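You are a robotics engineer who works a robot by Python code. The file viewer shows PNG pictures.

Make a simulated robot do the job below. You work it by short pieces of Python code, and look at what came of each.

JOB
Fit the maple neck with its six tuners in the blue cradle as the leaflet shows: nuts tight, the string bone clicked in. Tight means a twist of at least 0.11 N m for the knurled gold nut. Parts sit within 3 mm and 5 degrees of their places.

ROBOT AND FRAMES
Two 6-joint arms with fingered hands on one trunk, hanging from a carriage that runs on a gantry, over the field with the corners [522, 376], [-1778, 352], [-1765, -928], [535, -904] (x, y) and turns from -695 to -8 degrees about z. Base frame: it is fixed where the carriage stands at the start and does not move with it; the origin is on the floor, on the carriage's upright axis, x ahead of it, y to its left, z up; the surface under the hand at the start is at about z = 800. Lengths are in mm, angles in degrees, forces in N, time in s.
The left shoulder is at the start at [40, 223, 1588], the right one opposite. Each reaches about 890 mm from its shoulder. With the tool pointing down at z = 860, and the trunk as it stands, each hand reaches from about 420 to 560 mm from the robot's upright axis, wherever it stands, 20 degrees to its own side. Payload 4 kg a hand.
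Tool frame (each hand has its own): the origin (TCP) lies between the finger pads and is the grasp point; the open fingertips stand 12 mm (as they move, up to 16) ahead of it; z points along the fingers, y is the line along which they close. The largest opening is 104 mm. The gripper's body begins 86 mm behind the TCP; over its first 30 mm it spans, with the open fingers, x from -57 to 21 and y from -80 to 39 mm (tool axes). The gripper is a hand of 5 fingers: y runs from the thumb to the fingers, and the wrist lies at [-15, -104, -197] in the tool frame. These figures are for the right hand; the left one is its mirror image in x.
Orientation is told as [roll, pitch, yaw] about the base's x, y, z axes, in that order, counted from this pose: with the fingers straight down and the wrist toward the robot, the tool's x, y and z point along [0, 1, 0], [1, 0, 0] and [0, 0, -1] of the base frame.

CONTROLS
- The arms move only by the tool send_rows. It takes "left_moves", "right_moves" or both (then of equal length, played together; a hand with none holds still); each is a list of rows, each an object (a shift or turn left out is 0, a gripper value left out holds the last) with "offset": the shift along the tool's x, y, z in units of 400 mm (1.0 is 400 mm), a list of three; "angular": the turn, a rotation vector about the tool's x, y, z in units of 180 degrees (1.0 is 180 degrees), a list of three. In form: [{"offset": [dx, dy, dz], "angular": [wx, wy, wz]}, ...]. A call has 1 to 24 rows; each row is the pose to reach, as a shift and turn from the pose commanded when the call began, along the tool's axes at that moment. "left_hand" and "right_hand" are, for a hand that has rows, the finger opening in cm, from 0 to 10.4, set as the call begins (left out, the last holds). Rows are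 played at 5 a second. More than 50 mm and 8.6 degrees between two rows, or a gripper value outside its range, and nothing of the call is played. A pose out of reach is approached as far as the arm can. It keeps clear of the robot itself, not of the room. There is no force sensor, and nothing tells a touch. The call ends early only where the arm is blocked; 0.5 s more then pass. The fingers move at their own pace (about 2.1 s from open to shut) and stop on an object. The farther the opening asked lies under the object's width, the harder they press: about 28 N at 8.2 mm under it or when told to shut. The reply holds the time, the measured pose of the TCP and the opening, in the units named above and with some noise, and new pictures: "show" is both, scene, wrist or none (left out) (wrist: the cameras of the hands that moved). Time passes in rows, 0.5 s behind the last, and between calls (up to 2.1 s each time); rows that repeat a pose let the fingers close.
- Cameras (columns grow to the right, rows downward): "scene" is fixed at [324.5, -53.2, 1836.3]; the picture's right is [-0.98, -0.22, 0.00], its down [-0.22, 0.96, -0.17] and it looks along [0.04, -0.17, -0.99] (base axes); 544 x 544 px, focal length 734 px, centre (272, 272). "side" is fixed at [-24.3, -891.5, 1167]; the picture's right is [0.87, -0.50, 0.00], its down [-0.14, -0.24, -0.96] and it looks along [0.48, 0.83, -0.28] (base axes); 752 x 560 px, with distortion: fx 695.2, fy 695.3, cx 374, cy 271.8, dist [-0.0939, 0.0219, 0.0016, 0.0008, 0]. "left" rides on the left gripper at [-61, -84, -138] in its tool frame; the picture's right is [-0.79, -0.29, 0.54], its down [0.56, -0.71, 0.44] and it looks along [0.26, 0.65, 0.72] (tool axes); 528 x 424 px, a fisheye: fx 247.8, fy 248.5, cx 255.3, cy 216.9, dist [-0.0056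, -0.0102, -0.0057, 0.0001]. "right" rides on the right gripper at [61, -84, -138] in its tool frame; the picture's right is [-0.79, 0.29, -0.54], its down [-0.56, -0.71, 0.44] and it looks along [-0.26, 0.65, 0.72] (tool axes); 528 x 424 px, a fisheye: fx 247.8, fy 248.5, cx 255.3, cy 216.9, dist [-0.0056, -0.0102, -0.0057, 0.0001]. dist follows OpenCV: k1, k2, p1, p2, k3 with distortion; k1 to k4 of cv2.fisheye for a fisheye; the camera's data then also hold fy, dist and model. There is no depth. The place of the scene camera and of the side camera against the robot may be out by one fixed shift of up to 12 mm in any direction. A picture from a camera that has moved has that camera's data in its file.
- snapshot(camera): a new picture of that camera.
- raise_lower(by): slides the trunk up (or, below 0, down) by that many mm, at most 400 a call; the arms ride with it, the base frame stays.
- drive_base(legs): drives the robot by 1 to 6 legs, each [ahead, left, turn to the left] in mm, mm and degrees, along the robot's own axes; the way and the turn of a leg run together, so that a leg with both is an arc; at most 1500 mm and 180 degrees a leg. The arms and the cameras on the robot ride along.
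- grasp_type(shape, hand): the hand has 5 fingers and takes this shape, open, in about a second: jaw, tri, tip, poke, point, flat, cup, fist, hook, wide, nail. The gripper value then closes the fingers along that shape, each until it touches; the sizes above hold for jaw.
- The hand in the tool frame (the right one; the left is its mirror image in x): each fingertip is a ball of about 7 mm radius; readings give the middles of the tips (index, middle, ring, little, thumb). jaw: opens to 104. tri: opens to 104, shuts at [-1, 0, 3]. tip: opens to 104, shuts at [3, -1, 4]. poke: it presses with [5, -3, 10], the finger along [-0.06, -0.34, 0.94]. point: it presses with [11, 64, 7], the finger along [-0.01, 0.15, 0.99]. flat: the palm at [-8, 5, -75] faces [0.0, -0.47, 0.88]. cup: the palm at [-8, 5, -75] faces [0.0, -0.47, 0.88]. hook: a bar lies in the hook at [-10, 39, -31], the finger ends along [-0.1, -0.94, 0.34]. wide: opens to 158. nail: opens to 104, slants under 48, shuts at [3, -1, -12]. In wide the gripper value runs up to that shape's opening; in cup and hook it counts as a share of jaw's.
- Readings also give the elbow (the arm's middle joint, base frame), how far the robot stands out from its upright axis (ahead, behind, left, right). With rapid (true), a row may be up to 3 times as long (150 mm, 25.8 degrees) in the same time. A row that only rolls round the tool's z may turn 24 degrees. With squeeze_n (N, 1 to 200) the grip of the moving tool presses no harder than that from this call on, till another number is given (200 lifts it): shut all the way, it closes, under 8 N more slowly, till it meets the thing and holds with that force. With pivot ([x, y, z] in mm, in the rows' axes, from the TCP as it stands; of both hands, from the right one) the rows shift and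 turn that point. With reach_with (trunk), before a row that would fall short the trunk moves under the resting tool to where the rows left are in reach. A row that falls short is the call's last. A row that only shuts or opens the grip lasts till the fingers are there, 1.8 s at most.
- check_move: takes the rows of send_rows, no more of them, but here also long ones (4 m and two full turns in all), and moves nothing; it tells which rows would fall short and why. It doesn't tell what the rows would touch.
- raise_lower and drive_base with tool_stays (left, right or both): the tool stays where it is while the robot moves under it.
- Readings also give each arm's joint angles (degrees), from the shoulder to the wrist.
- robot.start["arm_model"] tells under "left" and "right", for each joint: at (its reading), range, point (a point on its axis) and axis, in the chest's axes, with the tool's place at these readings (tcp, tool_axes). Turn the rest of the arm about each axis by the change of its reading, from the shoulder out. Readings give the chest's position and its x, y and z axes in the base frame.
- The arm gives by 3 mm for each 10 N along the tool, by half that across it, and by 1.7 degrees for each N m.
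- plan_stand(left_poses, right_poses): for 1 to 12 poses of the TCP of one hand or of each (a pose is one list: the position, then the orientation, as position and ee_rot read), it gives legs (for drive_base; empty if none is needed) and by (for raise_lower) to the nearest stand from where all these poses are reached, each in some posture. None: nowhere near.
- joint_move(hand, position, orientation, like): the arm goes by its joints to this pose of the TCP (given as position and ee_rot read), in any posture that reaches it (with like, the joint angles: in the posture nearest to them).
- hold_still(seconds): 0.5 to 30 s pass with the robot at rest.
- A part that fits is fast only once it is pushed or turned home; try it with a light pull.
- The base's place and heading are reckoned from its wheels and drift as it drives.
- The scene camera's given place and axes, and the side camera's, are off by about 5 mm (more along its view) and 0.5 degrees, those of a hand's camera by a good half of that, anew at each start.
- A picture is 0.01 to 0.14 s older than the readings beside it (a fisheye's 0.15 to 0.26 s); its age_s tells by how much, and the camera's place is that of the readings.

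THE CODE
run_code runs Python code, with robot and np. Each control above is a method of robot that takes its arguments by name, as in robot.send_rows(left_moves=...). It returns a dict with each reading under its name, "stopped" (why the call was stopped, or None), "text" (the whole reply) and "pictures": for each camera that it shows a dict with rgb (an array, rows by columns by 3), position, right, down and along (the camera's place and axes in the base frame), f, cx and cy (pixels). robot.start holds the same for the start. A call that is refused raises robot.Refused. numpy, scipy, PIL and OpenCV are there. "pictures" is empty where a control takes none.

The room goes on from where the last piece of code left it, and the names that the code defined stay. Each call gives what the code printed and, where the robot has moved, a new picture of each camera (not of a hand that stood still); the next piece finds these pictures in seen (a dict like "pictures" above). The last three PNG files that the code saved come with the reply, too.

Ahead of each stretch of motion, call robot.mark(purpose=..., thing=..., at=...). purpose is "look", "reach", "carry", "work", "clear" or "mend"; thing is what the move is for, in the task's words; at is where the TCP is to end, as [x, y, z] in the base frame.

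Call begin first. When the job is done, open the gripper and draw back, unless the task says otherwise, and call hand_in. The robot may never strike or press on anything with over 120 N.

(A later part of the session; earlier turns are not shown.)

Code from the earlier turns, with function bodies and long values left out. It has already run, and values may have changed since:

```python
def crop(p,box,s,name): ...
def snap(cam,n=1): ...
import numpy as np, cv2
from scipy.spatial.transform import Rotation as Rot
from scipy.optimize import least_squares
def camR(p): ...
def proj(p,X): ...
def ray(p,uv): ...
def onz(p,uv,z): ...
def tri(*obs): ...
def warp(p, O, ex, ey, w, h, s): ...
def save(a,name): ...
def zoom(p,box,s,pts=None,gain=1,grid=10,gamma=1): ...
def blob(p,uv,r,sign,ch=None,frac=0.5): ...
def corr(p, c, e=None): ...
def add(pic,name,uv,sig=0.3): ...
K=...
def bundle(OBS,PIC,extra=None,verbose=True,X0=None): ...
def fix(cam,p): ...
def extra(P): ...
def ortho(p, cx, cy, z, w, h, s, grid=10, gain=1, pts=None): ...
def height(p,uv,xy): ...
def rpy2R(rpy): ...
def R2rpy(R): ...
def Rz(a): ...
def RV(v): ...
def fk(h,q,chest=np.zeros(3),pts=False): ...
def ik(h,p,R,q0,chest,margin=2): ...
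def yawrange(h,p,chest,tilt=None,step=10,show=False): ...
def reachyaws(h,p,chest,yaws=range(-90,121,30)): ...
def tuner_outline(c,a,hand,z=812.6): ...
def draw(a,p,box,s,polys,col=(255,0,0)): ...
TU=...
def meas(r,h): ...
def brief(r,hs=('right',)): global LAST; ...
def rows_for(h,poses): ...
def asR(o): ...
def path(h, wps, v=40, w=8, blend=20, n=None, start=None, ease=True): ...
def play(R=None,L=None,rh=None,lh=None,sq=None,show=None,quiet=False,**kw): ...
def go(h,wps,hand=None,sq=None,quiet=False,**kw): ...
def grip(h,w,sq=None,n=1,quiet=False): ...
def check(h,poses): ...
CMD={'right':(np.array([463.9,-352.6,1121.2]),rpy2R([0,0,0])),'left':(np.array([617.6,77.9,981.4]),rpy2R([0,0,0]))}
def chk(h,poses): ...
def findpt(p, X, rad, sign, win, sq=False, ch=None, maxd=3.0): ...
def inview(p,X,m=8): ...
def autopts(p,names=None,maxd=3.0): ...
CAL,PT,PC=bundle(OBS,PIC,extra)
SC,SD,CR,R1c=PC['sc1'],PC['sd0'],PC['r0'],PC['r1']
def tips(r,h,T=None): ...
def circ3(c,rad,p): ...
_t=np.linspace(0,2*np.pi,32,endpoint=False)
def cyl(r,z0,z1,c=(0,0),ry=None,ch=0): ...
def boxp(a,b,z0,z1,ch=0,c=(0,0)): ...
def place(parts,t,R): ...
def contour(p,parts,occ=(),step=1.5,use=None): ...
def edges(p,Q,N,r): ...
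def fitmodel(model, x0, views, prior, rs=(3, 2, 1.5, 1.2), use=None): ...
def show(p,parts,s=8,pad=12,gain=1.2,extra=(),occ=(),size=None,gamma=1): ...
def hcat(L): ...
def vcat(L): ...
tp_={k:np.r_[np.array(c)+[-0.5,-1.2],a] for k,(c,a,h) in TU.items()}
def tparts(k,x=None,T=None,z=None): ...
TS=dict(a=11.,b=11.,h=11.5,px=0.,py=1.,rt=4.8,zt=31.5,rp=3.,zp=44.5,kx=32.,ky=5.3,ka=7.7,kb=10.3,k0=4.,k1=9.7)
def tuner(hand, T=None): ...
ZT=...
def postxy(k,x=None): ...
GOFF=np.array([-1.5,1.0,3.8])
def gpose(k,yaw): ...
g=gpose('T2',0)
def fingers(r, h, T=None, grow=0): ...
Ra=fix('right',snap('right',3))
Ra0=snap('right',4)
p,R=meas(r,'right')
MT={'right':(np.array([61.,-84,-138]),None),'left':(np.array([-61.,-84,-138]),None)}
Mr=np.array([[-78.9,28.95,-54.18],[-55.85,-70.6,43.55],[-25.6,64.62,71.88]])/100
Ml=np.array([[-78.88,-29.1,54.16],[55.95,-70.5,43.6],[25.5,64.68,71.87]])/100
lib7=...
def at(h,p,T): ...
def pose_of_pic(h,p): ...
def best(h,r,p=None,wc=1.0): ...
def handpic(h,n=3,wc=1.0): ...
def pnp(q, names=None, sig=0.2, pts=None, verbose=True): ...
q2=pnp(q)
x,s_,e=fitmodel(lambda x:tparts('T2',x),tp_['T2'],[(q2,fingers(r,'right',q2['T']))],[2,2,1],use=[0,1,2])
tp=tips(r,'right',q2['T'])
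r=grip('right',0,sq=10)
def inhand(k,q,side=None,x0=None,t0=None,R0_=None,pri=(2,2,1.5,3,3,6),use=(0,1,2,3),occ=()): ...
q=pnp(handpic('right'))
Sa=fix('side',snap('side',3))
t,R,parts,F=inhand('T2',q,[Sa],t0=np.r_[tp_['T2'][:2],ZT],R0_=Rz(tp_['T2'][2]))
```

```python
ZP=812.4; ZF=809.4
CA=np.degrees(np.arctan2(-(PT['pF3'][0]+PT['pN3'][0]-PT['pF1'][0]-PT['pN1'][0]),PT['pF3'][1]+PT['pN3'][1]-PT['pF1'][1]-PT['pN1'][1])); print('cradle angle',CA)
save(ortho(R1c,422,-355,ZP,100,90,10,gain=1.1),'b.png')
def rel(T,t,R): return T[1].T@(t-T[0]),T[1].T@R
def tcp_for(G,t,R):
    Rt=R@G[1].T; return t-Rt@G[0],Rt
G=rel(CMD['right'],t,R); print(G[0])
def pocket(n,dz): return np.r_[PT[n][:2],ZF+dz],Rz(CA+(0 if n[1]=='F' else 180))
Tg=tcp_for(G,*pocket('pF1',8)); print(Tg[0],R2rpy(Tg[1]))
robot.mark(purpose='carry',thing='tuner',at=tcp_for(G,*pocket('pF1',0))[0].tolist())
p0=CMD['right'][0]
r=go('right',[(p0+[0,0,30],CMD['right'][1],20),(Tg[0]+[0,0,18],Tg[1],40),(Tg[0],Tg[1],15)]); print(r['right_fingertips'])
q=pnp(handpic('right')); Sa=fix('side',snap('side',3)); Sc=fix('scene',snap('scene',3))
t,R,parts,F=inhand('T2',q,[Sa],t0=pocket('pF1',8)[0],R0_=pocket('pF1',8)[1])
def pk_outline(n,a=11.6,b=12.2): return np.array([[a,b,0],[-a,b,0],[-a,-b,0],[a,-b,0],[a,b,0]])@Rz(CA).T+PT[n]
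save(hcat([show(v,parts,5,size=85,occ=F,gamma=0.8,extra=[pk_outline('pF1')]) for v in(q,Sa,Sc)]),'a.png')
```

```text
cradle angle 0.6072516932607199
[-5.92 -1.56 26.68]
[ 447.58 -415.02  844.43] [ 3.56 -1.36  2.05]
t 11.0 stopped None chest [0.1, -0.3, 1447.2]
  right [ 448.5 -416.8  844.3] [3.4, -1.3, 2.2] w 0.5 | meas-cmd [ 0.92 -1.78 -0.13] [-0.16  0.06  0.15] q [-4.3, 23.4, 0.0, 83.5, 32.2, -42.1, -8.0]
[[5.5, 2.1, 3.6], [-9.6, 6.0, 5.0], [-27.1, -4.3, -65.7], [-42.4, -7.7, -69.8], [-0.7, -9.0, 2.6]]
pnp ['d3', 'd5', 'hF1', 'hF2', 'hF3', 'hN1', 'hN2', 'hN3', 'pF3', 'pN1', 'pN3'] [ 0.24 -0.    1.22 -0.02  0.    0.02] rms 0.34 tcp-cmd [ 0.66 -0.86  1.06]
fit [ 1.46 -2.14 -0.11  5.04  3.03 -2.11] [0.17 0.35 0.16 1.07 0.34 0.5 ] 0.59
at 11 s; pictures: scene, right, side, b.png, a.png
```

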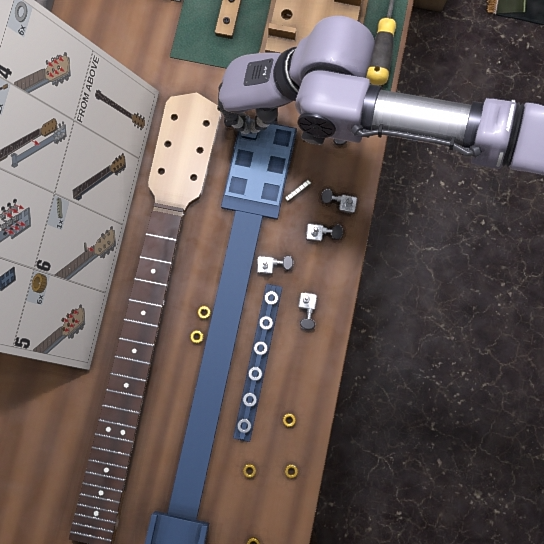

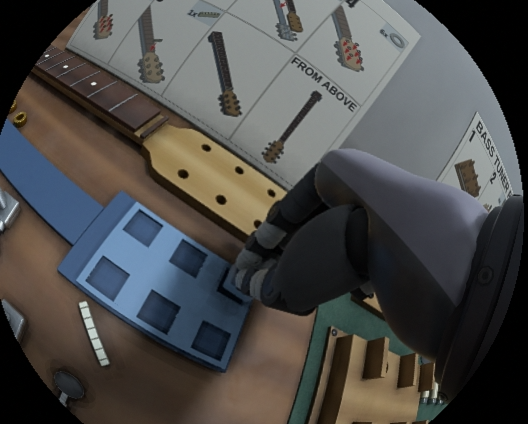

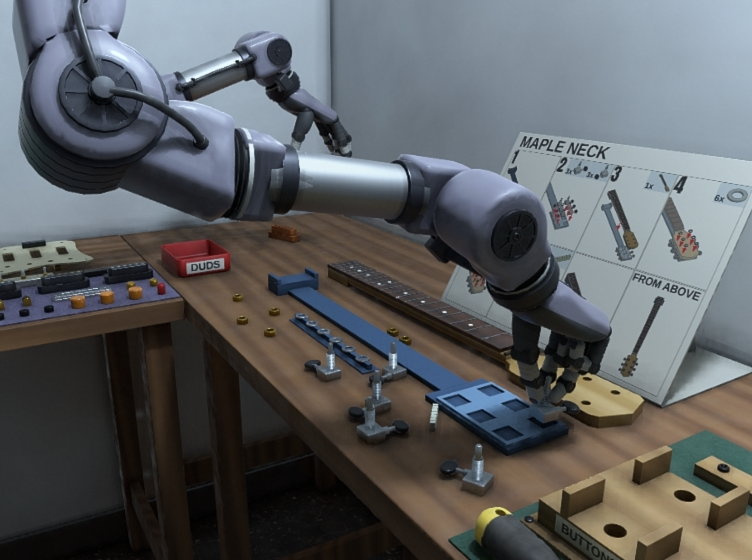

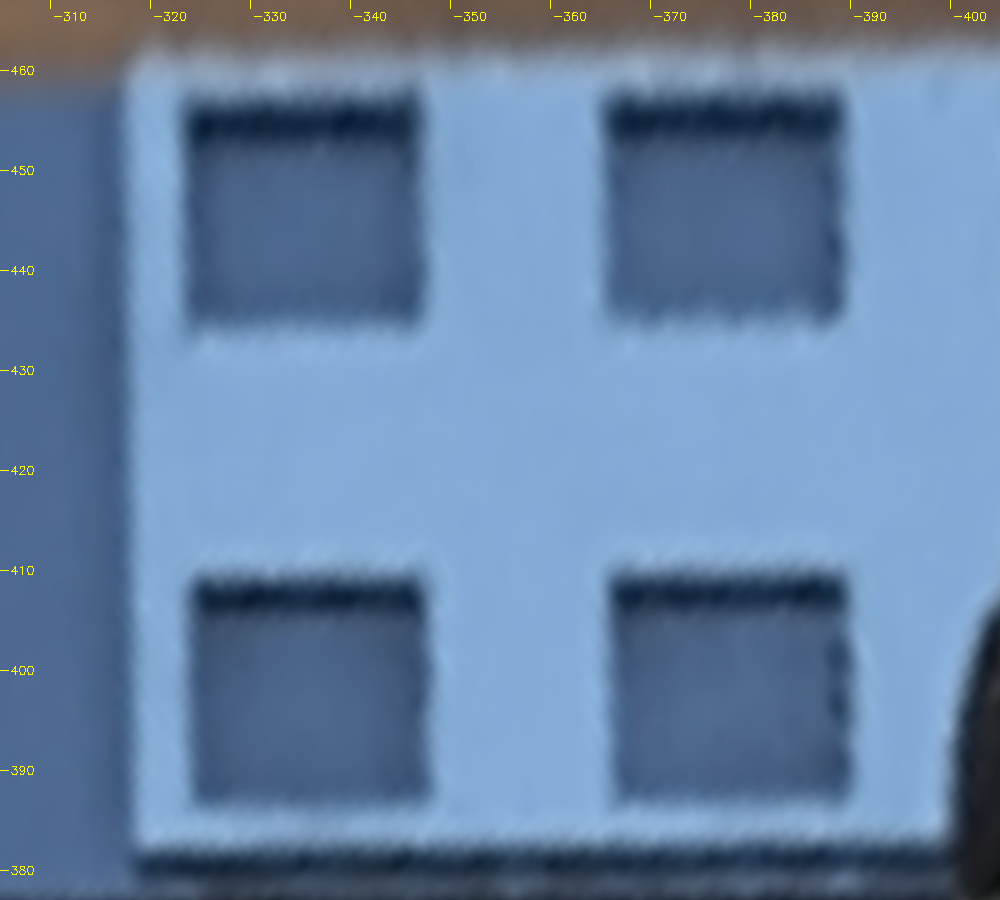

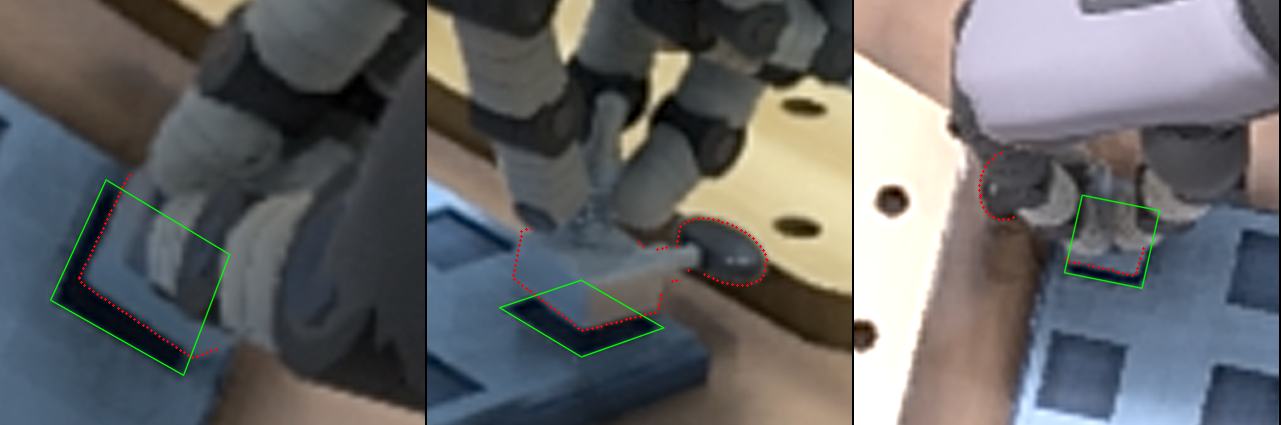

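```python
lib8=r'''
def caps(r,h,T):
    p,R=T; F=np.array(r[h+'_fingertips']); C=[]; m=1 if h=='right' else -1
    for i in range(5):
        if F[i][2]<-35: continue
        if i==4:
            a=F[i]+[0,-7,-19]; b=a+[0,-10,-30]; C+=[(F[i],a,7.5),(a,b,10),(b,np.array([-5*m,-28,-95]),21)]
        else:
            a=F[i]+[0,13,-14]; b=a+[0,12,-22]; C+=[(F[i],a,7),(a,b,8.5),(b,b+[0,0,-45],9.5)]
    C.append((np.array([0,5,-100.]),np.array([-30*m,5,-100.]),25)); C.append((np.array([-15*m,-10,-110.]),np.array([-15*m,-104,-197.]),40))
    return [('c',p+R@a,p+R@b,r_) for a,b,r_ in C]
def hidden(o,X,C,grow=0.5):
    X=np.atleast_2d(X); d=X-o; L=np.linalg.norm(d,axis=1); d=d/L[:,None]; hid=np.zeros(len(X),bool)
    for _,a,b,r_ in C:
        for f in np.linspace(0,1,max(2,int(np.linalg.norm(b-a)/3))):
            c=a+(b-a)*f-o; t=d@c; e2=c@c-t*t
            hid|=(e2<(r_+grow)**2)&(t-np.sqrt(np.maximum(r_*r_-e2,0))*0.5<L)
    return hid
_contour0=contour if 'contour0_saved' not in globals() else contour0_saved
contour0_saved=_contour0
def contour(p,parts,occ=(),step=1.5,use=None):
    C=[o for o in occ if isinstance(o,tuple)]; out=_contour0(p,parts,[o for o in occ if not isinstance(o,tuple)],step,use)
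    if C and out:
        X=np.array([parts[c[0]][c[1]]*(1-c[3])+parts[c[0]][c[2]]*c[3] for c in out]); hid=hidden(p['position'],X,C)
        out=[c for c,k in zip(out,hid) if not k]
    return out
'''
open('lib.py','a').write(lib8); exec(lib8)
def inhand(k,q,side=None,t0=None,R0_=None,pri=(2,2,1.5,3,3,6),use=(0,1,2,3),occ=(),rs=(3,2,1.5,1.2,1.2)):
    hand=TU[k][2]
    m=lambda x:place(tuner(hand),t0+x[:3]+R0_@[0,0,23]-RV(x[3:])@R0_@[0,0,23],RV(x[3:])@R0_)
    F=caps(LAST,'right',q['T'])
    V=[(q,F+list(occ))]+[(s,F+list(occ)) for s in (side or [])]
    x,s_,e=fitmodel(m,np.zeros(6),V,pri,use=list(use),rs=rs)
    R=RV(x[3:])@R0_; t=t0+x[:3]+R0_@[0,0,23]-R@[0,0,23]
    print('fit',x,s_,round(e,2),'base',t); return t,R,m(x),F
q=pnp(handpic('right',8),names=['h','d','pF3','pN']); Sa=fix('side',snap('side',8)); Sc=fix('scene',snap('scene',6))
t,R,parts,F=inhand('T2',q,[Sa],t0=pocket('pF1',8)[0],R0_=pocket('pF1',8)[1])
t,R,parts,F=inhand('T2',q,[Sa],t0=t,R0_=R)
save(vcat([hcat([show(v,parts,8,size=80,occ=F,gamma=0.8) for v in(q,Sa)]),hcat([show(v,parts,8,size=80,occ=[boxp(900,900,700,700.1)+[400,-400,0]],gamma=1,gain=1.9) for v in(q,Sa)])]),'a.png')
```

```text
pnp ['d3', 'd5', 'hF1', 'hF2', 'hF3', 'hN1', 'hN2', 'hN3', 'pF3', 'pN1', 'pN3'] [ 0.24 -0.    1.22 -0.02  0.    0.02] rms 0.34 tcp-cmd [ 0.66 -0.86  1.06]
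fit [ 1.59 -1.82 -0.12  3.9   3.24 -1.95] [0.16 0.17 0.15 0.53 0.32 0.48] 0.59 base [ 447.13 -419.54  817.37]
fit [-0.02 -0.02  0.03  0.09 -0.01 -0.06] [0.16 0.17 0.15 0.51 0.32 0.49] 0.56 base [ 447.11 -419.53  817.4 ]
at 11 s; pictures: a.png
```

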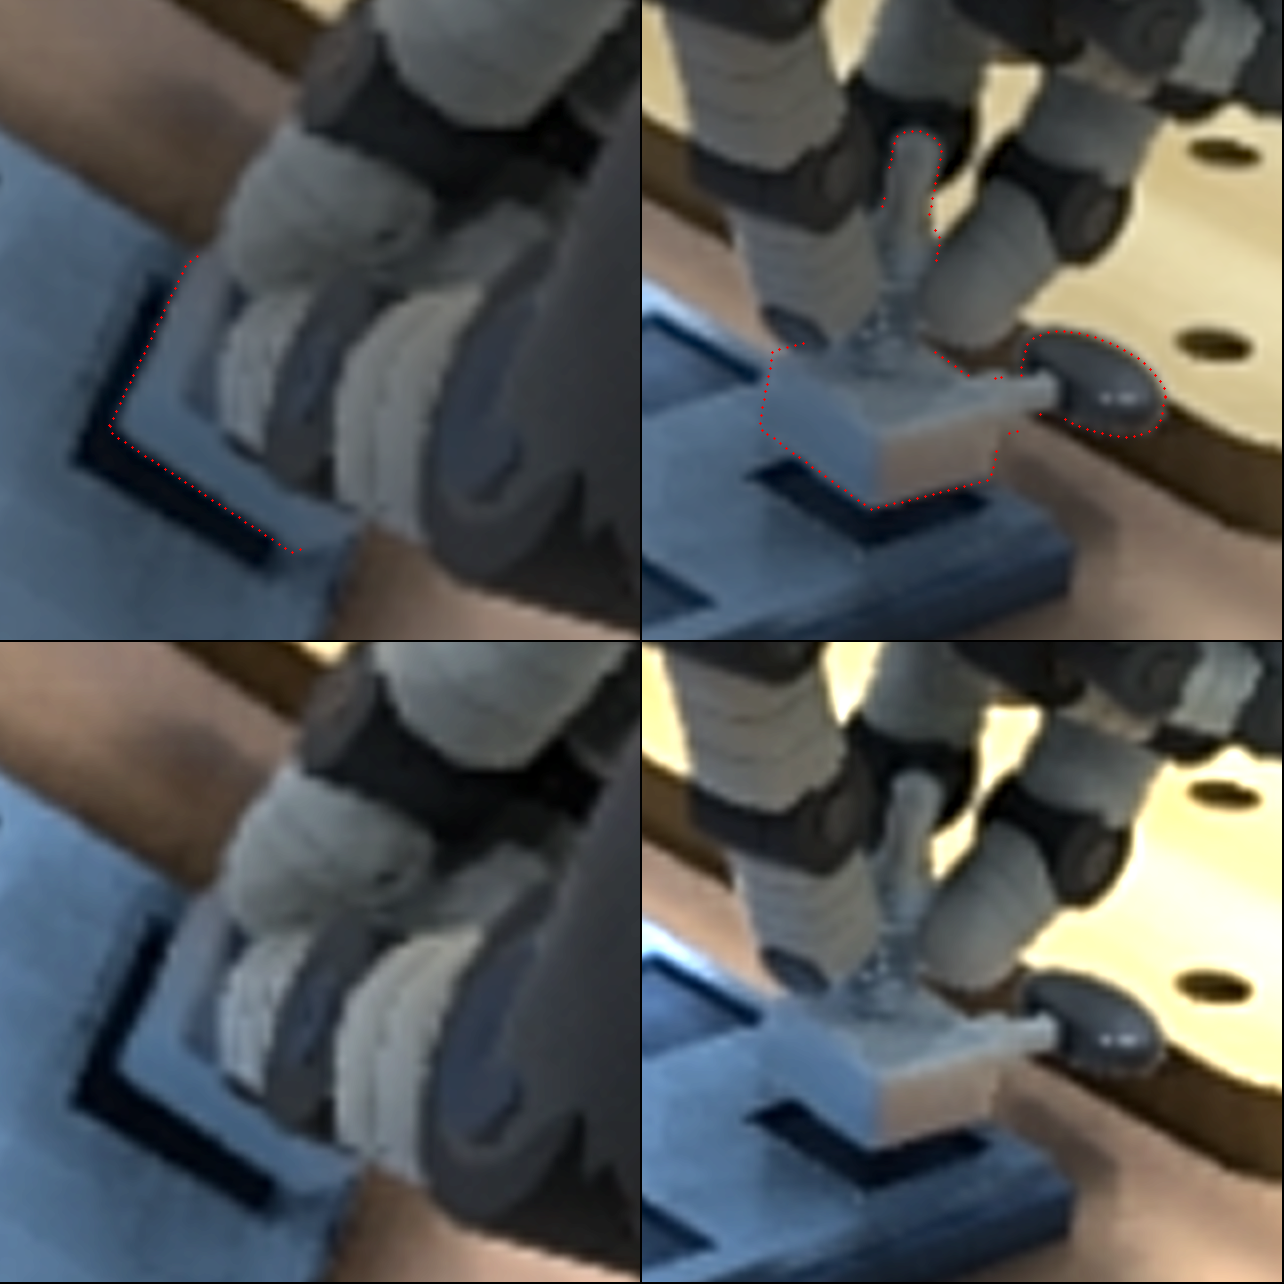

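```python
G=rel(CMD['right'],t,R); print(G[0])
Tg=tcp_for(G,*pocket('pF1',4.2)); print(Tg[0],R2rpy(Tg[1]))
r=go('right',[(Tg[0],Tg[1],8)],w=4); print(r['right_fingertips'])
def look(k,n,t0,R0_,occ=(),scene=False,pri=(1.5,1.5,1,2,2,3),pk=None):
    global q,Sa,Sc
    q=pnp(handpic('right',4),names=['h','d']+[p for p in K if p not in FULL and p!=n]); Sa=fix('side',snap('side',4)); S_=[Sa]
    if scene: Sc=fix('scene',snap('scene',3)); S_.append(Sc)
    occ=list(occ)+sum([tp for kk,tp in PLACED.items()],[])
    t,R,parts,F=inhand(k,q,S_,t0=t0,R0_=R0_,pri=pri,occ=occ)
    tt,RR=pocket(n,0); print('off',t-tt,'turn',np.degrees(Rot.from_matrix(R@RR.T).as_rotvec()))
    save(hcat([show(v,parts,7 if not scene else 5,size=85,occ=F+occ,gamma=0.8,extra=[pk_outline(n,11.4,11.9)]) for v in[q]+S_]),'a.png')
    return t,R
FULL=[]; PLACED={}
t,R=look('T2','pF1',*pocket('pF1',4.2))
```

```text
[-6.15 -1.28 26.68]
[ 445.58 -412.94  840.23] [-0.6  -4.37  4.27]
t 12.0 stopped None chest [0.2, -0.4, 1447.2]
  right [ 446.7 -414.   841.2] [-0.7, -4.3, 4.1] w 0.5 | meas-cmd [ 1.12 -1.06  0.97] [-0.1   0.07 -0.17] q [-6.3, 21.8, 0.0, 84.3, 28.1, -37.4, -9.9]
[[5.5, 2.1, 3.6], [-9.6, 6.0, 5.0], [-27.1, -4.3, -65.7], [-43.1, -6.9, -69.6], [-0.7, -9.0, 2.6]]
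pnp ['d3', 'd5', 'hF1', 'hF2', 'hF3', 'hN2', 'hN3', 'pF3', 'pN1', 'pN3'] [-0.05 -0.34 -0.87  0.16  0.08 -0.05] rms 0.14 tcp-cmd [ 0.16 -1.05 -0.72]
fit [-0.9  -0.36 -0.08  1.04 -0.22 -0.39] [0.16 0.17 0.13 0.51 0.32 0.45] 0.48 base [ 446.   -419.24  813.52]
off [-0.81  0.06  4.12] turn [ 1.04 -0.22 -0.39]
at 12 s; pictures: scene, right, side, a.png
```

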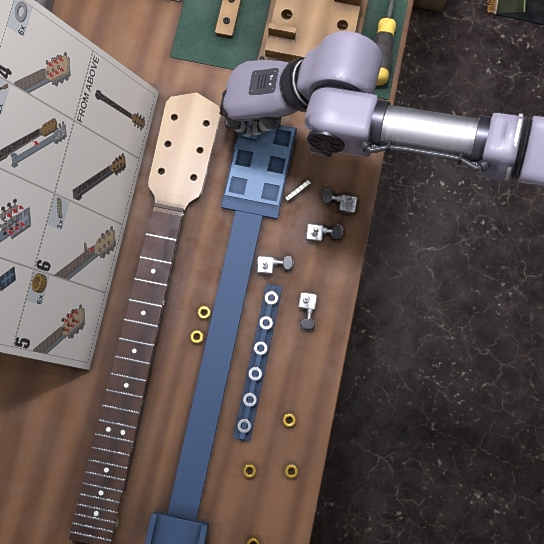

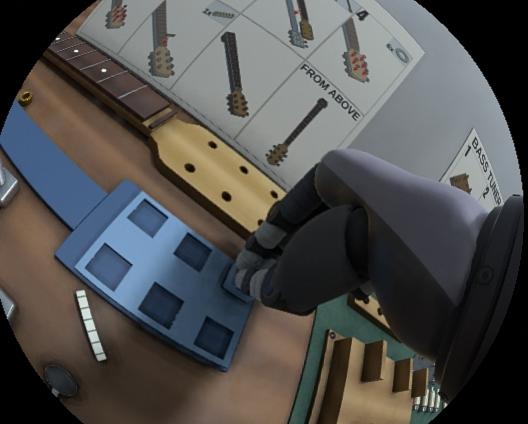

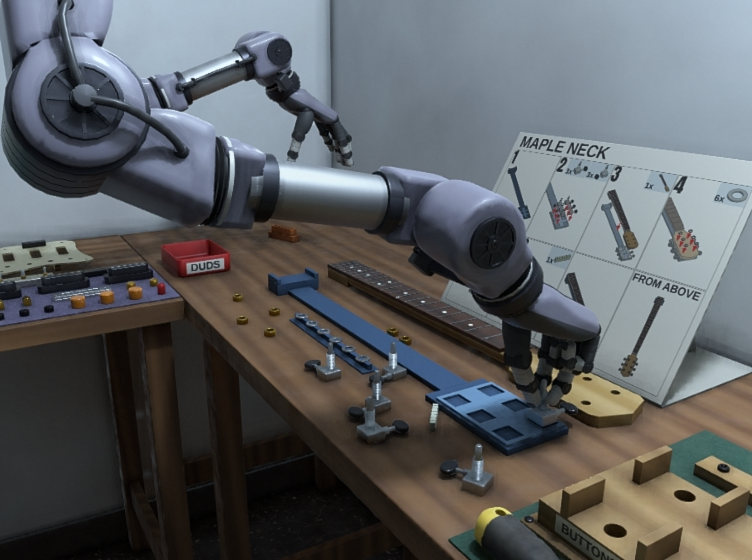

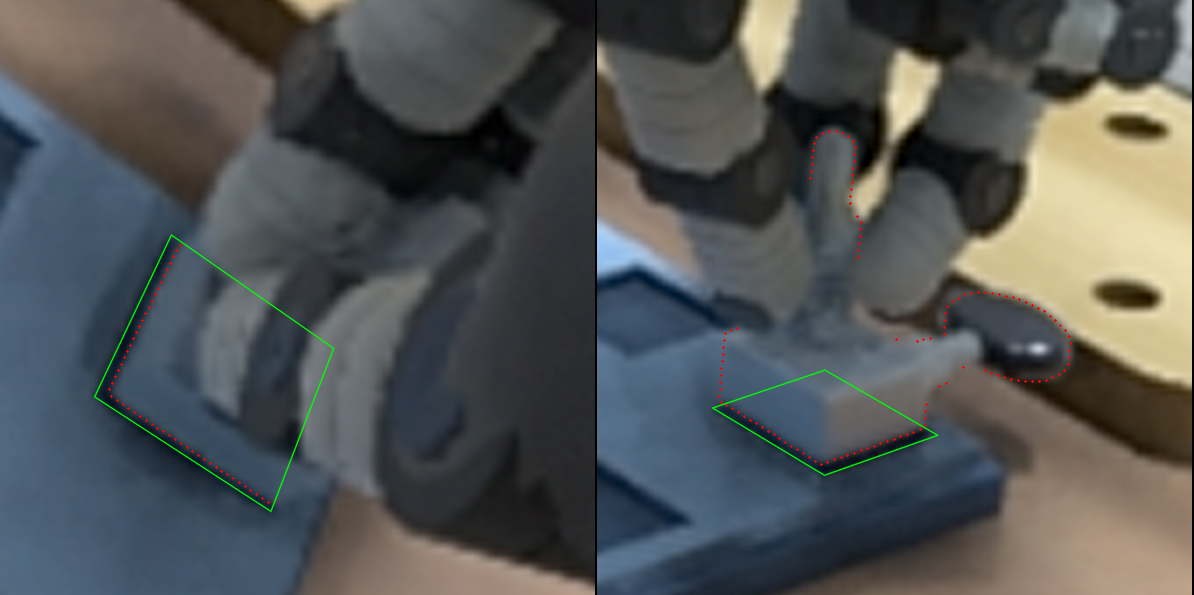

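```python
p0,Rc=CMD['right']
r=play(R=[(p0+[0.7,0,-0.3],Rc),(p0+[0.7,0,-2],Rc),(p0+[0.7,0,-4.4],Rc)])
t,R=look('T2','pF1',*pocket('pF1',0.5))
```

```text
t 13.0 stopped None chest [0.3, -0.4, 1447.2]
  right [ 446.  -414.9  835.3] [-0.6, -4.3, 4.1] w 1.7 | meas-cmd [-0.28 -1.96 -0.53] [-0.    0.07 -0.17] q [-5.9, 21.5, 0.0, 83.2, 28.4, -36.8, -10.6]
pnp ['d3', 'd5', 'hF1', 'hF2', 'hF3', 'hN2', 'hN3', 'pF3', 'pN1', 'pN3'] [ 0.23  0.15 -0.86  0.   -0.   -0.07] rms 0.08 tcp-cmd [-0.1  -0.99 -1.08]
fit [-0.62 -0.03  1.03  0.87 -0.16 -2.01] [0.28 0.23 0.21 0.7  0.43 0.65] 0.54 base [ 446.26 -418.99  810.93]
off [-0.55  0.32  1.53] turn [ 0.87 -0.16 -2.01]
at 13 s; pictures: scene, right, side, a.png
```

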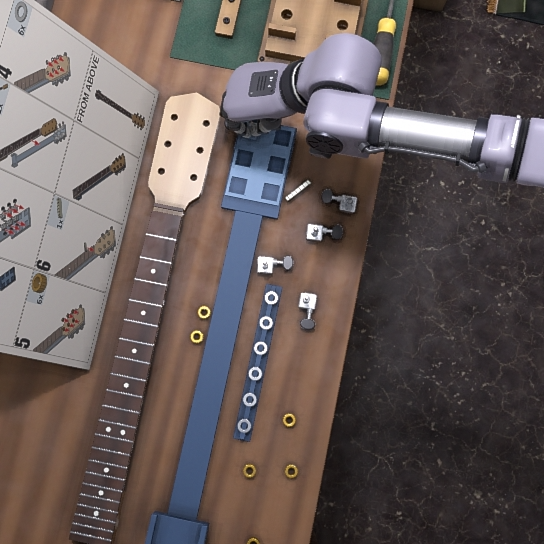

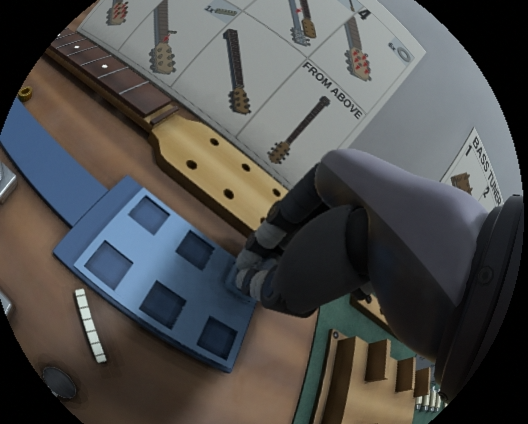

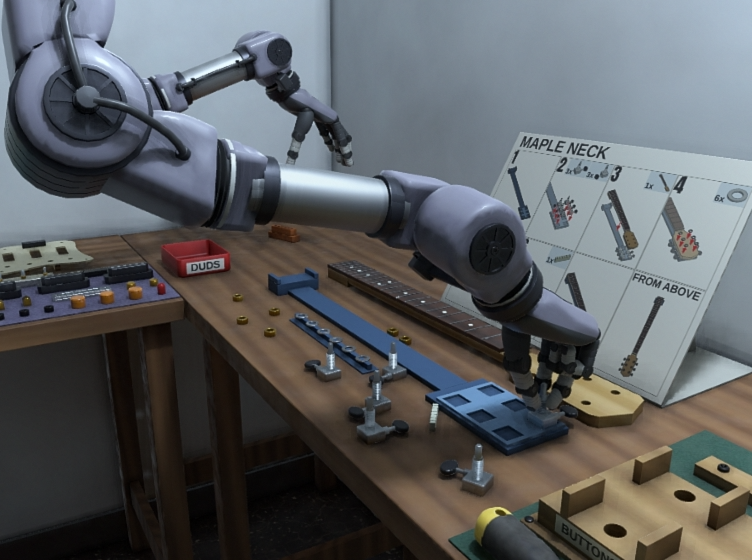

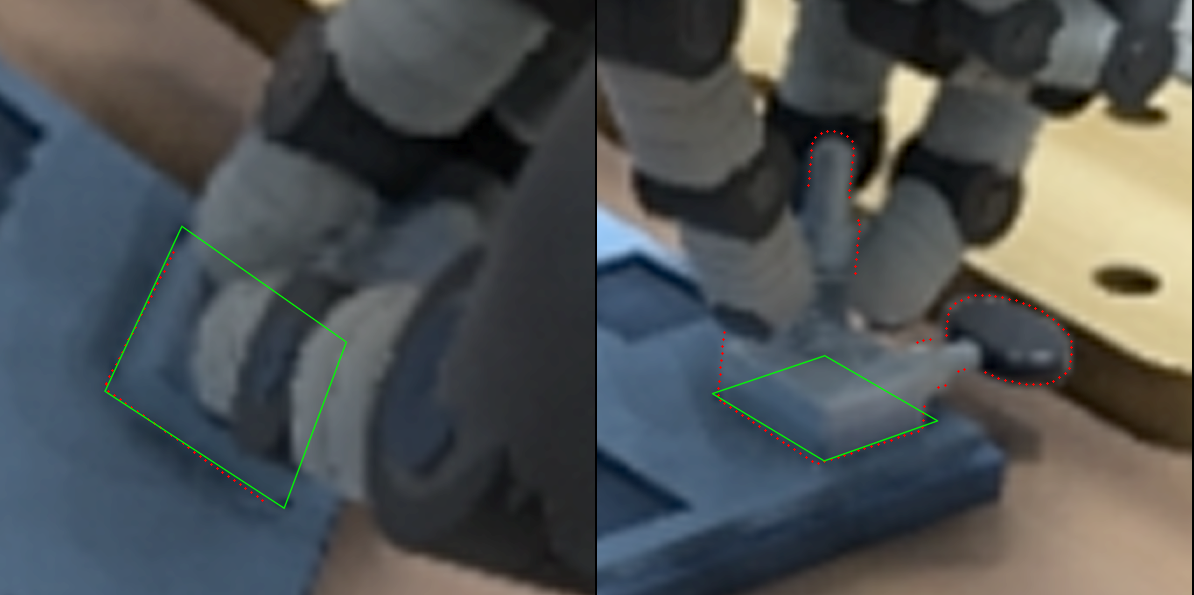

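```python
GOFF=np.array([-2.6,0.2,3.8])
CMD['right']=(CMD['right'][0]+[0,-0.8,-0.5],CMD['right'][1])
g=gpose('T1',114); p0,Rc=CMD['right']
P=path('right',[(p0+[0,0,45],[0,0,12],22),(g+[0,0,52],114,40)]); print(len(P),chk('right',P+[(g+[0,0,25],asR(114)),(g,asR(114))]))
robot.mark(purpose='clear',thing='tuner',at=(p0+[0,0,45]).tolist())
r=grip('right',26,sq=10)
robot.mark(purpose='reach',thing='tuner',at=g.tolist())
r=play(R=P)
q=pnp(handpic('right')); Sa=fix('side',snap('side',4)); Sc=fix('scene',snap('scene',3))
def seated(k,n,views):
    tt,RR=pocket(n,0); occ=sum([v for kk,v in PLACED.items() if kk!=k],[])+caps(LAST,'right',q['T'])+[boxp(20,20,ZP-3,ZP+1.2,c=tt[:2])]
    m=lambda x:place(tuner(TU[k][2]),tt+x[:3],RV(x[3:])@RR)
    x,s_,e=fitmodel(m,np.zeros(6),[(v,occ) for v in views],[1,1,2,3,3,3],use=[1,2,3],rs=(3,2,1.5,1.2)); print('seated',k,x,s_,round(e,2))
    PLACED[k]=m(x); FULL.append(n); return [show(v,m(x),5,size=80,occ=occ,gamma=0.8) for v in views]
A=seated('T2','pF1',[Sa,Sc])
x,s_,e=fitmodel(lambda x:tparts('T1',x),tp_['T1'],[(q,caps(r,'right',q['T'])),(Sa,caps(r,'right',q['T']))],[2,2,3],use=[0,1,2,3]); print(x,x-tp_['T1'],s_)
save(hcat(A+[show(q,tparts('T1',x),5,size=80,gamma=0.8)]),'a.png')
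```

```text
16 every row is in reach
t 14.5 stopped None chest [0.2, -0.4, 1447.2]
  right [ 445.5 -413.9  835.6] [-0.6, -4.3, 4.1] w 25.3 | meas-cmd [-0.78 -0.16  0.27] [-0.    0.07 -0.17] q [-5.9, 21.5, 0.0, 83.2, 28.4, -36.8, -10.6]
t 18.3 stopped None chest [0.2, -0.4, 1447.1]
  right [ 319.2 -470.3  880.6] [0.0, -0.3, 114.0] w 25.2 | meas-cmd [-0.25 -0.1   0.15] [ 0.27  0.12 -0.  ] q [5.6, 37.6, 0.0, 72.3, 68.6, -103.1, -123.5]
pnp ['hF1', 'hF2', 'hF3', 'hN1', 'hN2', 'hN3', 'pF2'] [-0.83  0.74 -0.37  0.03  0.06  0.02] rms 0.13 tcp-cmd [-0.8   0.68  0.07]
seated T2 [ 0.49 -0.13 -0.48 -0.12 -1.04  0.6 ] [0.26 0.53 0.42 0.99 0.76 0.88] 0.64
[ 323.78 -468.1   114.31] [ 0.14 -0.28 -0.52] [0.08 0.09 0.25]
at 18 s; pictures: scene, right, side, a.png
```

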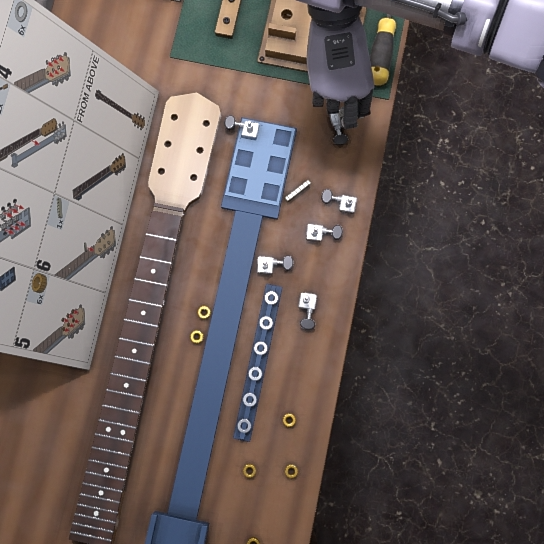

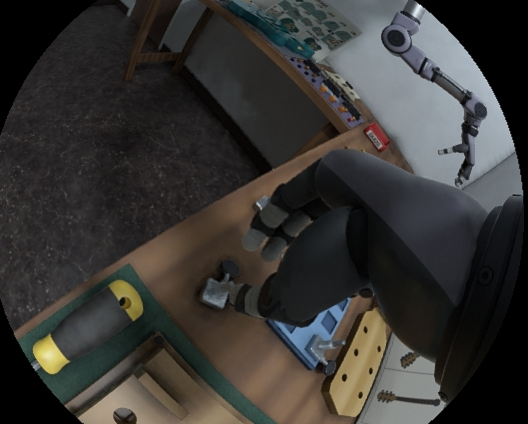

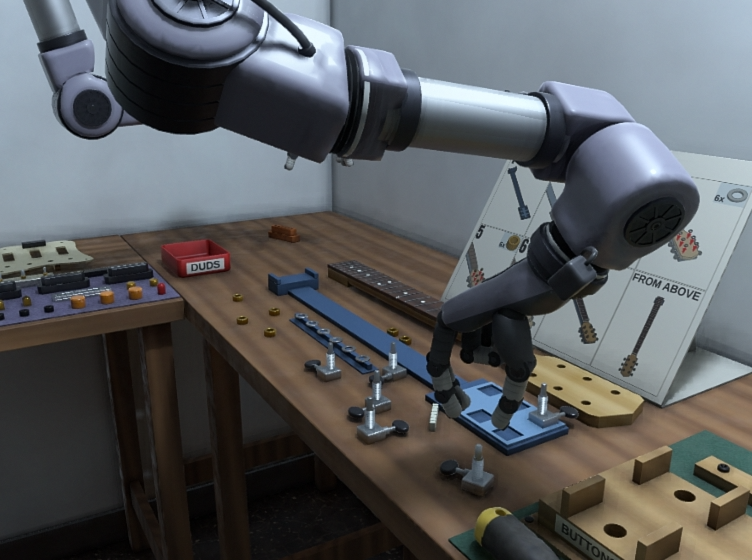

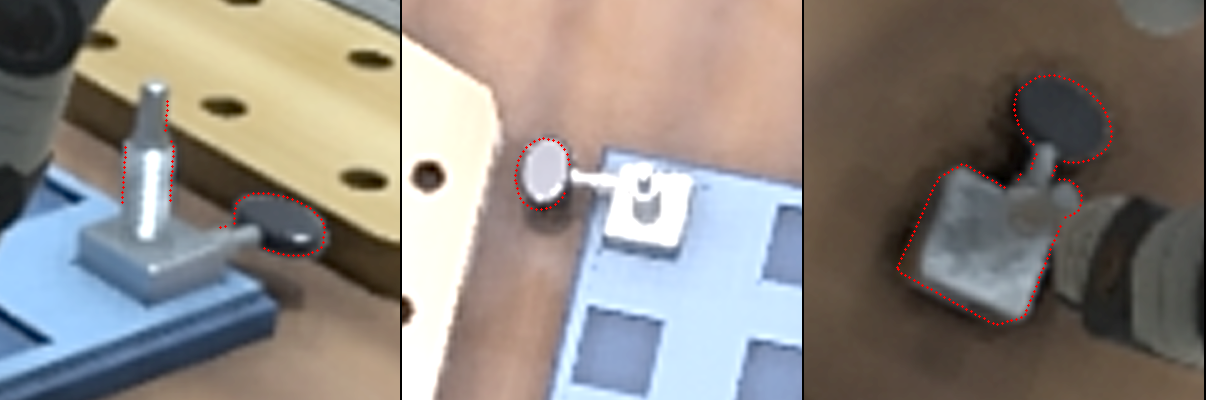

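```python
tp_['T1']=x
def rebase(q,f=1.0):
    h=q['h']; d=q['T'][0]-CMD[h][0]; CMD[h]=(CMD[h][0]+d*f,CMD[h][1])
def pick(k,yaw):
    g=gpose(k,yaw); robot.mark(purpose='reach',thing='tuner',at=g.tolist())
    go('right',[(g+[0,0,28],yaw,25),(g,yaw,15)],quiet=True)
    r=grip('right',0,sq=10); print(r['right_fingertips'])
    # expected hold: the key sags about 4 degrees
    Rk=Rz(tp_[k][2]); sag=RV(Rk@[0,3.5,0]); t0=np.r_[tp_[k][:2],ZT]; c=np.r_[postxy(k),ZT+23]
    return rel(CMD['right'],c+sag@(t0-c),sag@Rk)
def carry(k,n,G,lift,via=None,hover=5.5):
    Tg=tcp_for(G,*pocket(n,hover)); p0,Rc=CMD['right']
    robot.mark(purpose='carry',thing='tuner',at=tcp_for(G,*pocket(n,0))[0].tolist())
    top=np.r_[Tg[0][:2],p0[2]+lift]
    P=path('right',[(p0+[0,0,lift],Rc,22)]+(via or [])+[(top,Tg[1],40),(Tg[0],Tg[1],14)])
    c=chk('right',P[:24]); assert c.startswith('every'),c
    r=play(R=P); print(r['right_fingertips'])
    return look(k,n,*pocket(n,hover),pri=(2,2,1.5,3,3,5))
rebase(q,0.8)
G=pick('T1',114)
t,R=carry('T1','pF2',G,66)
```

```text
t 20.7 stopped None chest [0.2, -0.4, 1447.1]
  right [ 318.9 -469.2  830.9] [0.0, 0.0, 113.9] w 0.6 | meas-cmd [-0.68  1.26  2.45] [ 0.   0.  -0.1] q [11.6, 32.0, 0.0, 57.0, 59.9, -99.0, -133.3]
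[[6.2, 5.4, 3.5], [-10.6, 10.6, 4.7], [-25.8, -7.0, -56.2], [-41.8, -9.7, -63.4], [-0.2, -7.0, 2.8]]
t 25.5 stopped None chest [0.2, -0.4, 1447.2]
  right [ 443.9 -372.5  840.1] [0.2, -3.3, 0.5] w 0.0 | meas-cmd [-1.77  0.06 -1.58] [0.18 0.2  0.21] q [-6.7, 15.5, 0.0, 87.0, 17.2, -40.1, -2.2]
[[5.5, 4.3, 2.4], [-10.6, 10.6, 4.7], [-26.6, -5.0, -65.7], [-42.4, -7.3, -71.5], [0.0, -5.1, 1.2]]
pnp ['d3', 'd5', 'd7', 'hF2', 'hF3', 'hN3', 'pN1', 'pN2', 'pN3'] [ 0.74 -0.07  0.76 -0.    0.03  0.02] rms 0.16 tcp-cmd [-0.32 -0.35 -0.02]
fit [ 1.08 -0.91 -1.16 -0.12 -1.06 -4.01] [0.24 0.28 0.16 0.85 0.63 0.61] 0.67 base [ 447.88 -378.34  813.74]
off [ 1.5  -0.98  4.34] turn [-0.12 -1.06 -4.01]
at 25 s; pictures: scene, right, side, a.png
```

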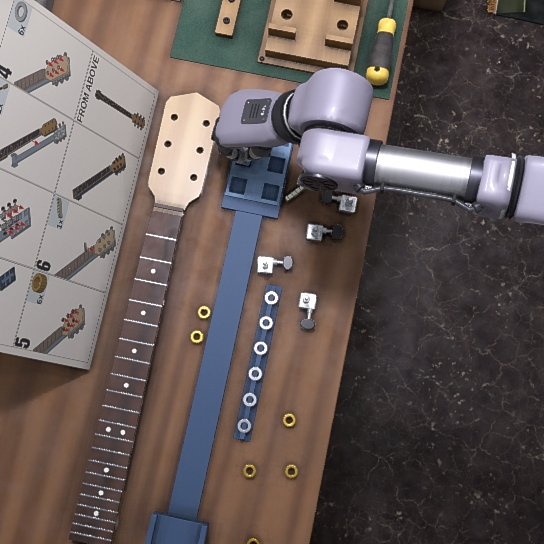

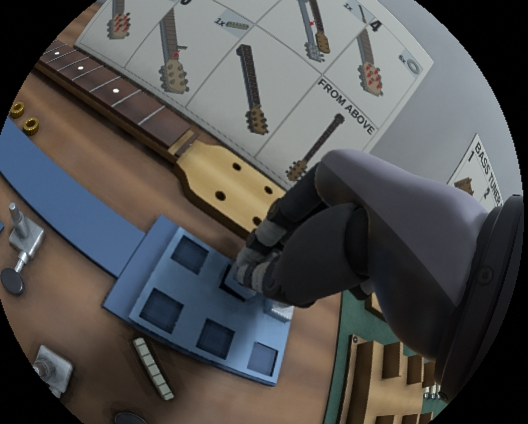

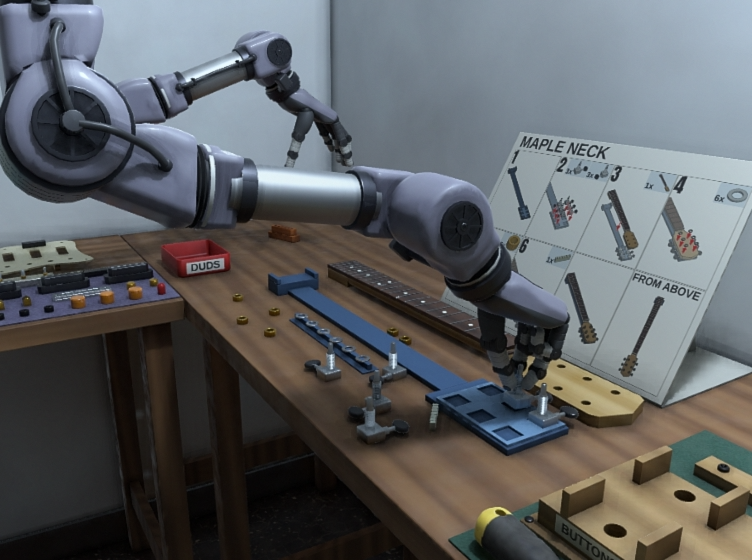

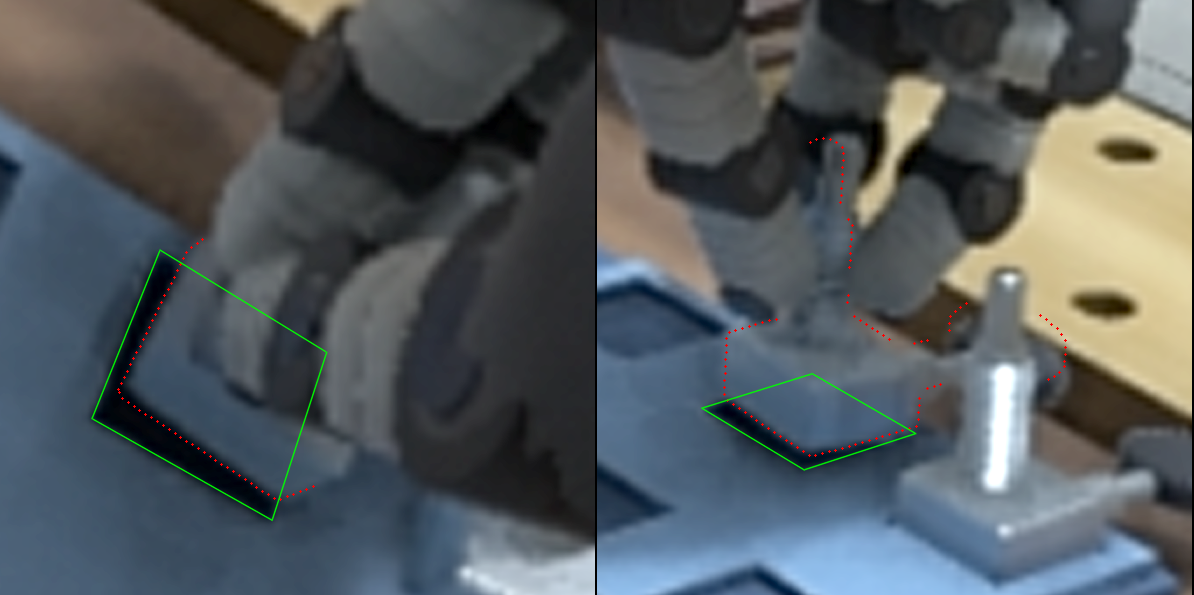

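```python
def support(parts,views,use=(0,1,2,3)):
    tot=0;n=0
    for p,occ in views:
        C=contour(p,parts,occ,use=list(use))
        if len(C)<3: continue
        d,w=edges(p,np.array([c[4] for c in C]),np.array([c[5] for c in C]),1.5)
        tot+=(w*np.exp(-(d/0.5)**2)).sum(); n+=len(C)
    return tot,n
def look(k,n,t0,R0_,occ=(),scene=False,pri=(1.5,1.5,1,3,3,4),starts=None,new=True):
    global q,Sa,Sc
    if new:
        q=pnp(handpic('right',6),names=['h','d']+[p for p in K if p not in FULL and p!=n]); Sa=fix('side',snap('side',6))
        if scene: Sc=fix('scene',snap('scene',4))
    S_=[Sa]+([Sc] if scene else [])
    F=caps(LAST,'right',q['T'])
    others=sum([tp for kk,tp in PLACED.items()],[])+sum([tparts(j) for j in TU if j not in PLACED and j!=k],[])
    def front(v): return [P for P in others if np.linalg.norm(P.mean(0)-v['position'])<np.linalg.norm(t0-v['position'])+10]
    V=[(v,F+front(v)) for v in [q]+S_]; hand=TU[k][2]; out=[]
    for d in starts or [[0,0,0],[0,4,0],[0,-4,0],[4,0,0],[-4,0,0],[3,3,0],[-3,3,0],[3,-3,0],[-3,-3,0]]:
        m=lambda x:place(tuner(hand),t0+x[:3],RV(x[3:])@R0_)
        x,s_,e=fitmodel(m,np.r_[0,0,0,d],V,pri,use=[0,1,2,3],rs=(3,2,1.5,1.2)); out.append((support(m(x),V)[0],x,s_))
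    out.sort(key=lambda o:-o[0])
    for o in out[:4]: print('  %.0f'%o[0],o[1],o[2])
    x=out[0][1]; t=t0+x[:3]; R=RV(x[3:])@R0_
    tt,RR=pocket(n,0); print('off',t-tt,'turn',np.degrees(Rot.from_matrix(R@RR.T).as_rotvec()))
    save(hcat([show(v,m(x),7 if not scene else 5,size=85,occ=o,gamma=0.7,extra=[pk_outline(n,11.4,11.9)]) for v,o in V]),'a.png')
    return t,R
t,R=look('T1','pF2',t,R)
```

```text
pnp ['d3', 'd5', 'd7', 'hF2', 'hF3', 'hN3', 'pN1', 'pN2', 'pN3'] [ 0.75 -0.06  0.76 -0.    0.03  0.02] rms 0.16 tcp-cmd [-0.31 -0.35 -0.03]
  65 [-0.29  0.23  0.16  2.33  3.75 -1.61] [0.14 0.13 0.17 0.72 0.53 0.59]
  64 [-0.27  0.17  0.08  1.97  3.85 -1.57] [0.14 0.13 0.17 0.71 0.53 0.57]
  64 [-0.29  0.13  0.04  1.66  4.13 -1.55] [0.14 0.13 0.17 0.72 0.53 0.58]
  63 [-0.28  0.1  -0.01  1.33  4.26 -1.5 ] [0.14 0.13 0.17 0.71 0.53 0.59]
off [ 1.22 -0.75  4.5 ] turn [ 2.06  2.77 -5.64]
at 25 s; pictures: a.png
```

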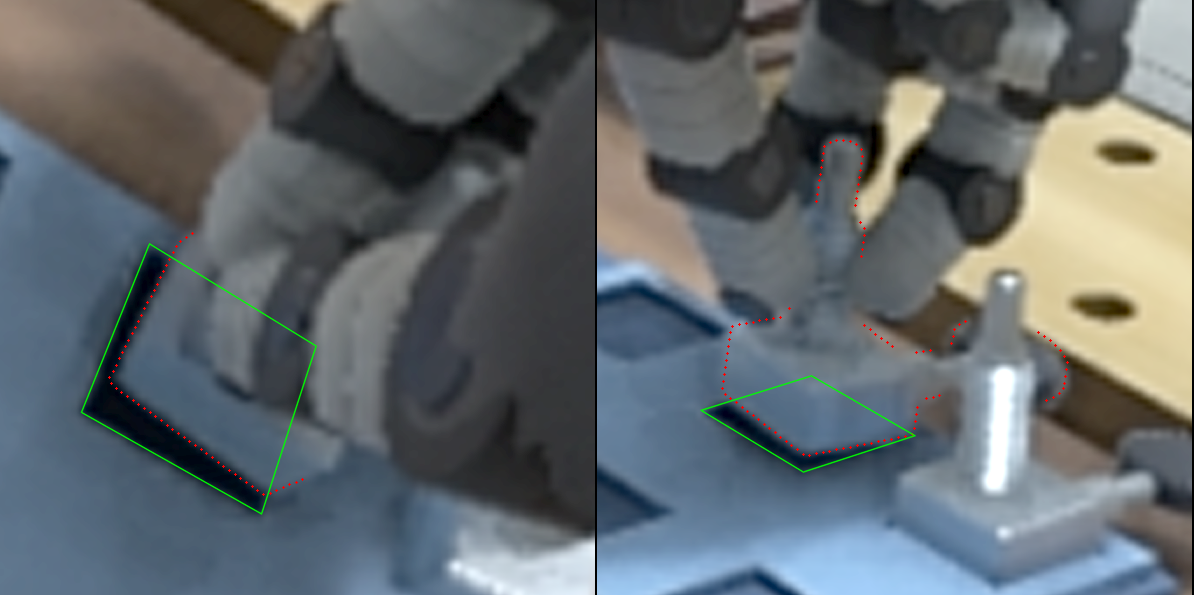

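```python
def align(k,n,t,R,dz=4.0):
    G=rel(CMD['right'],t,R); Tg=tcp_for(G,*pocket(n,dz))
    go('right',[(Tg[0],Tg[1],8)],w=4)
    return look(k,n,*pocket(n,dz),starts=[[0,0,0],[2,2,0],[-2,2,0],[2,-2,0],[-2,-2,0]])
t,R=align('T1','pF2',t,R)
```

```text
t 26.3 stopped None chest [0.2, -0.5, 1447.2]
  right [ 443.  -372.1  841. ] [-2.1, -6.1, 6.1] w 0.0 | meas-cmd [ 0.46 -1.    0.17] [ 0.09  0.06 -0.01] q [-8.2, 16.2, 0.0, 88.0, 21.1, -37.1, -9.9]
pnp ['d3', 'hF3', 'hN3', 'pN1', 'pN2', 'pN3'] [ 0.1   0.25 -1.38  0.03  0.03 -0.96] rms 0.21 tcp-cmd [ 0.58 -0.66 -1.25]
  67 [-0.62 -0.04  0.98 -0.35  2.26  0.14] [0.17 0.13 0.16 0.67 0.55 0.58]
  67 [-0.64  0.02  1.04  0.04  2.08  0.21] [0.17 0.13 0.16 0.67 0.56 0.57]
  67 [-0.62 -0.    1.01 -0.06  2.06  0.24] [0.17 0.13 0.16 0.67 0.56 0.57]
  66 [-0.55  0.07  1.06  0.68  1.33  0.36] [0.17 0.13 0.16 0.67 0.55 0.55]
off [-0.62 -0.04  4.98] turn [-0.35  2.26  0.14]
at 26 s; pictures: scene, right, side, a.png
```

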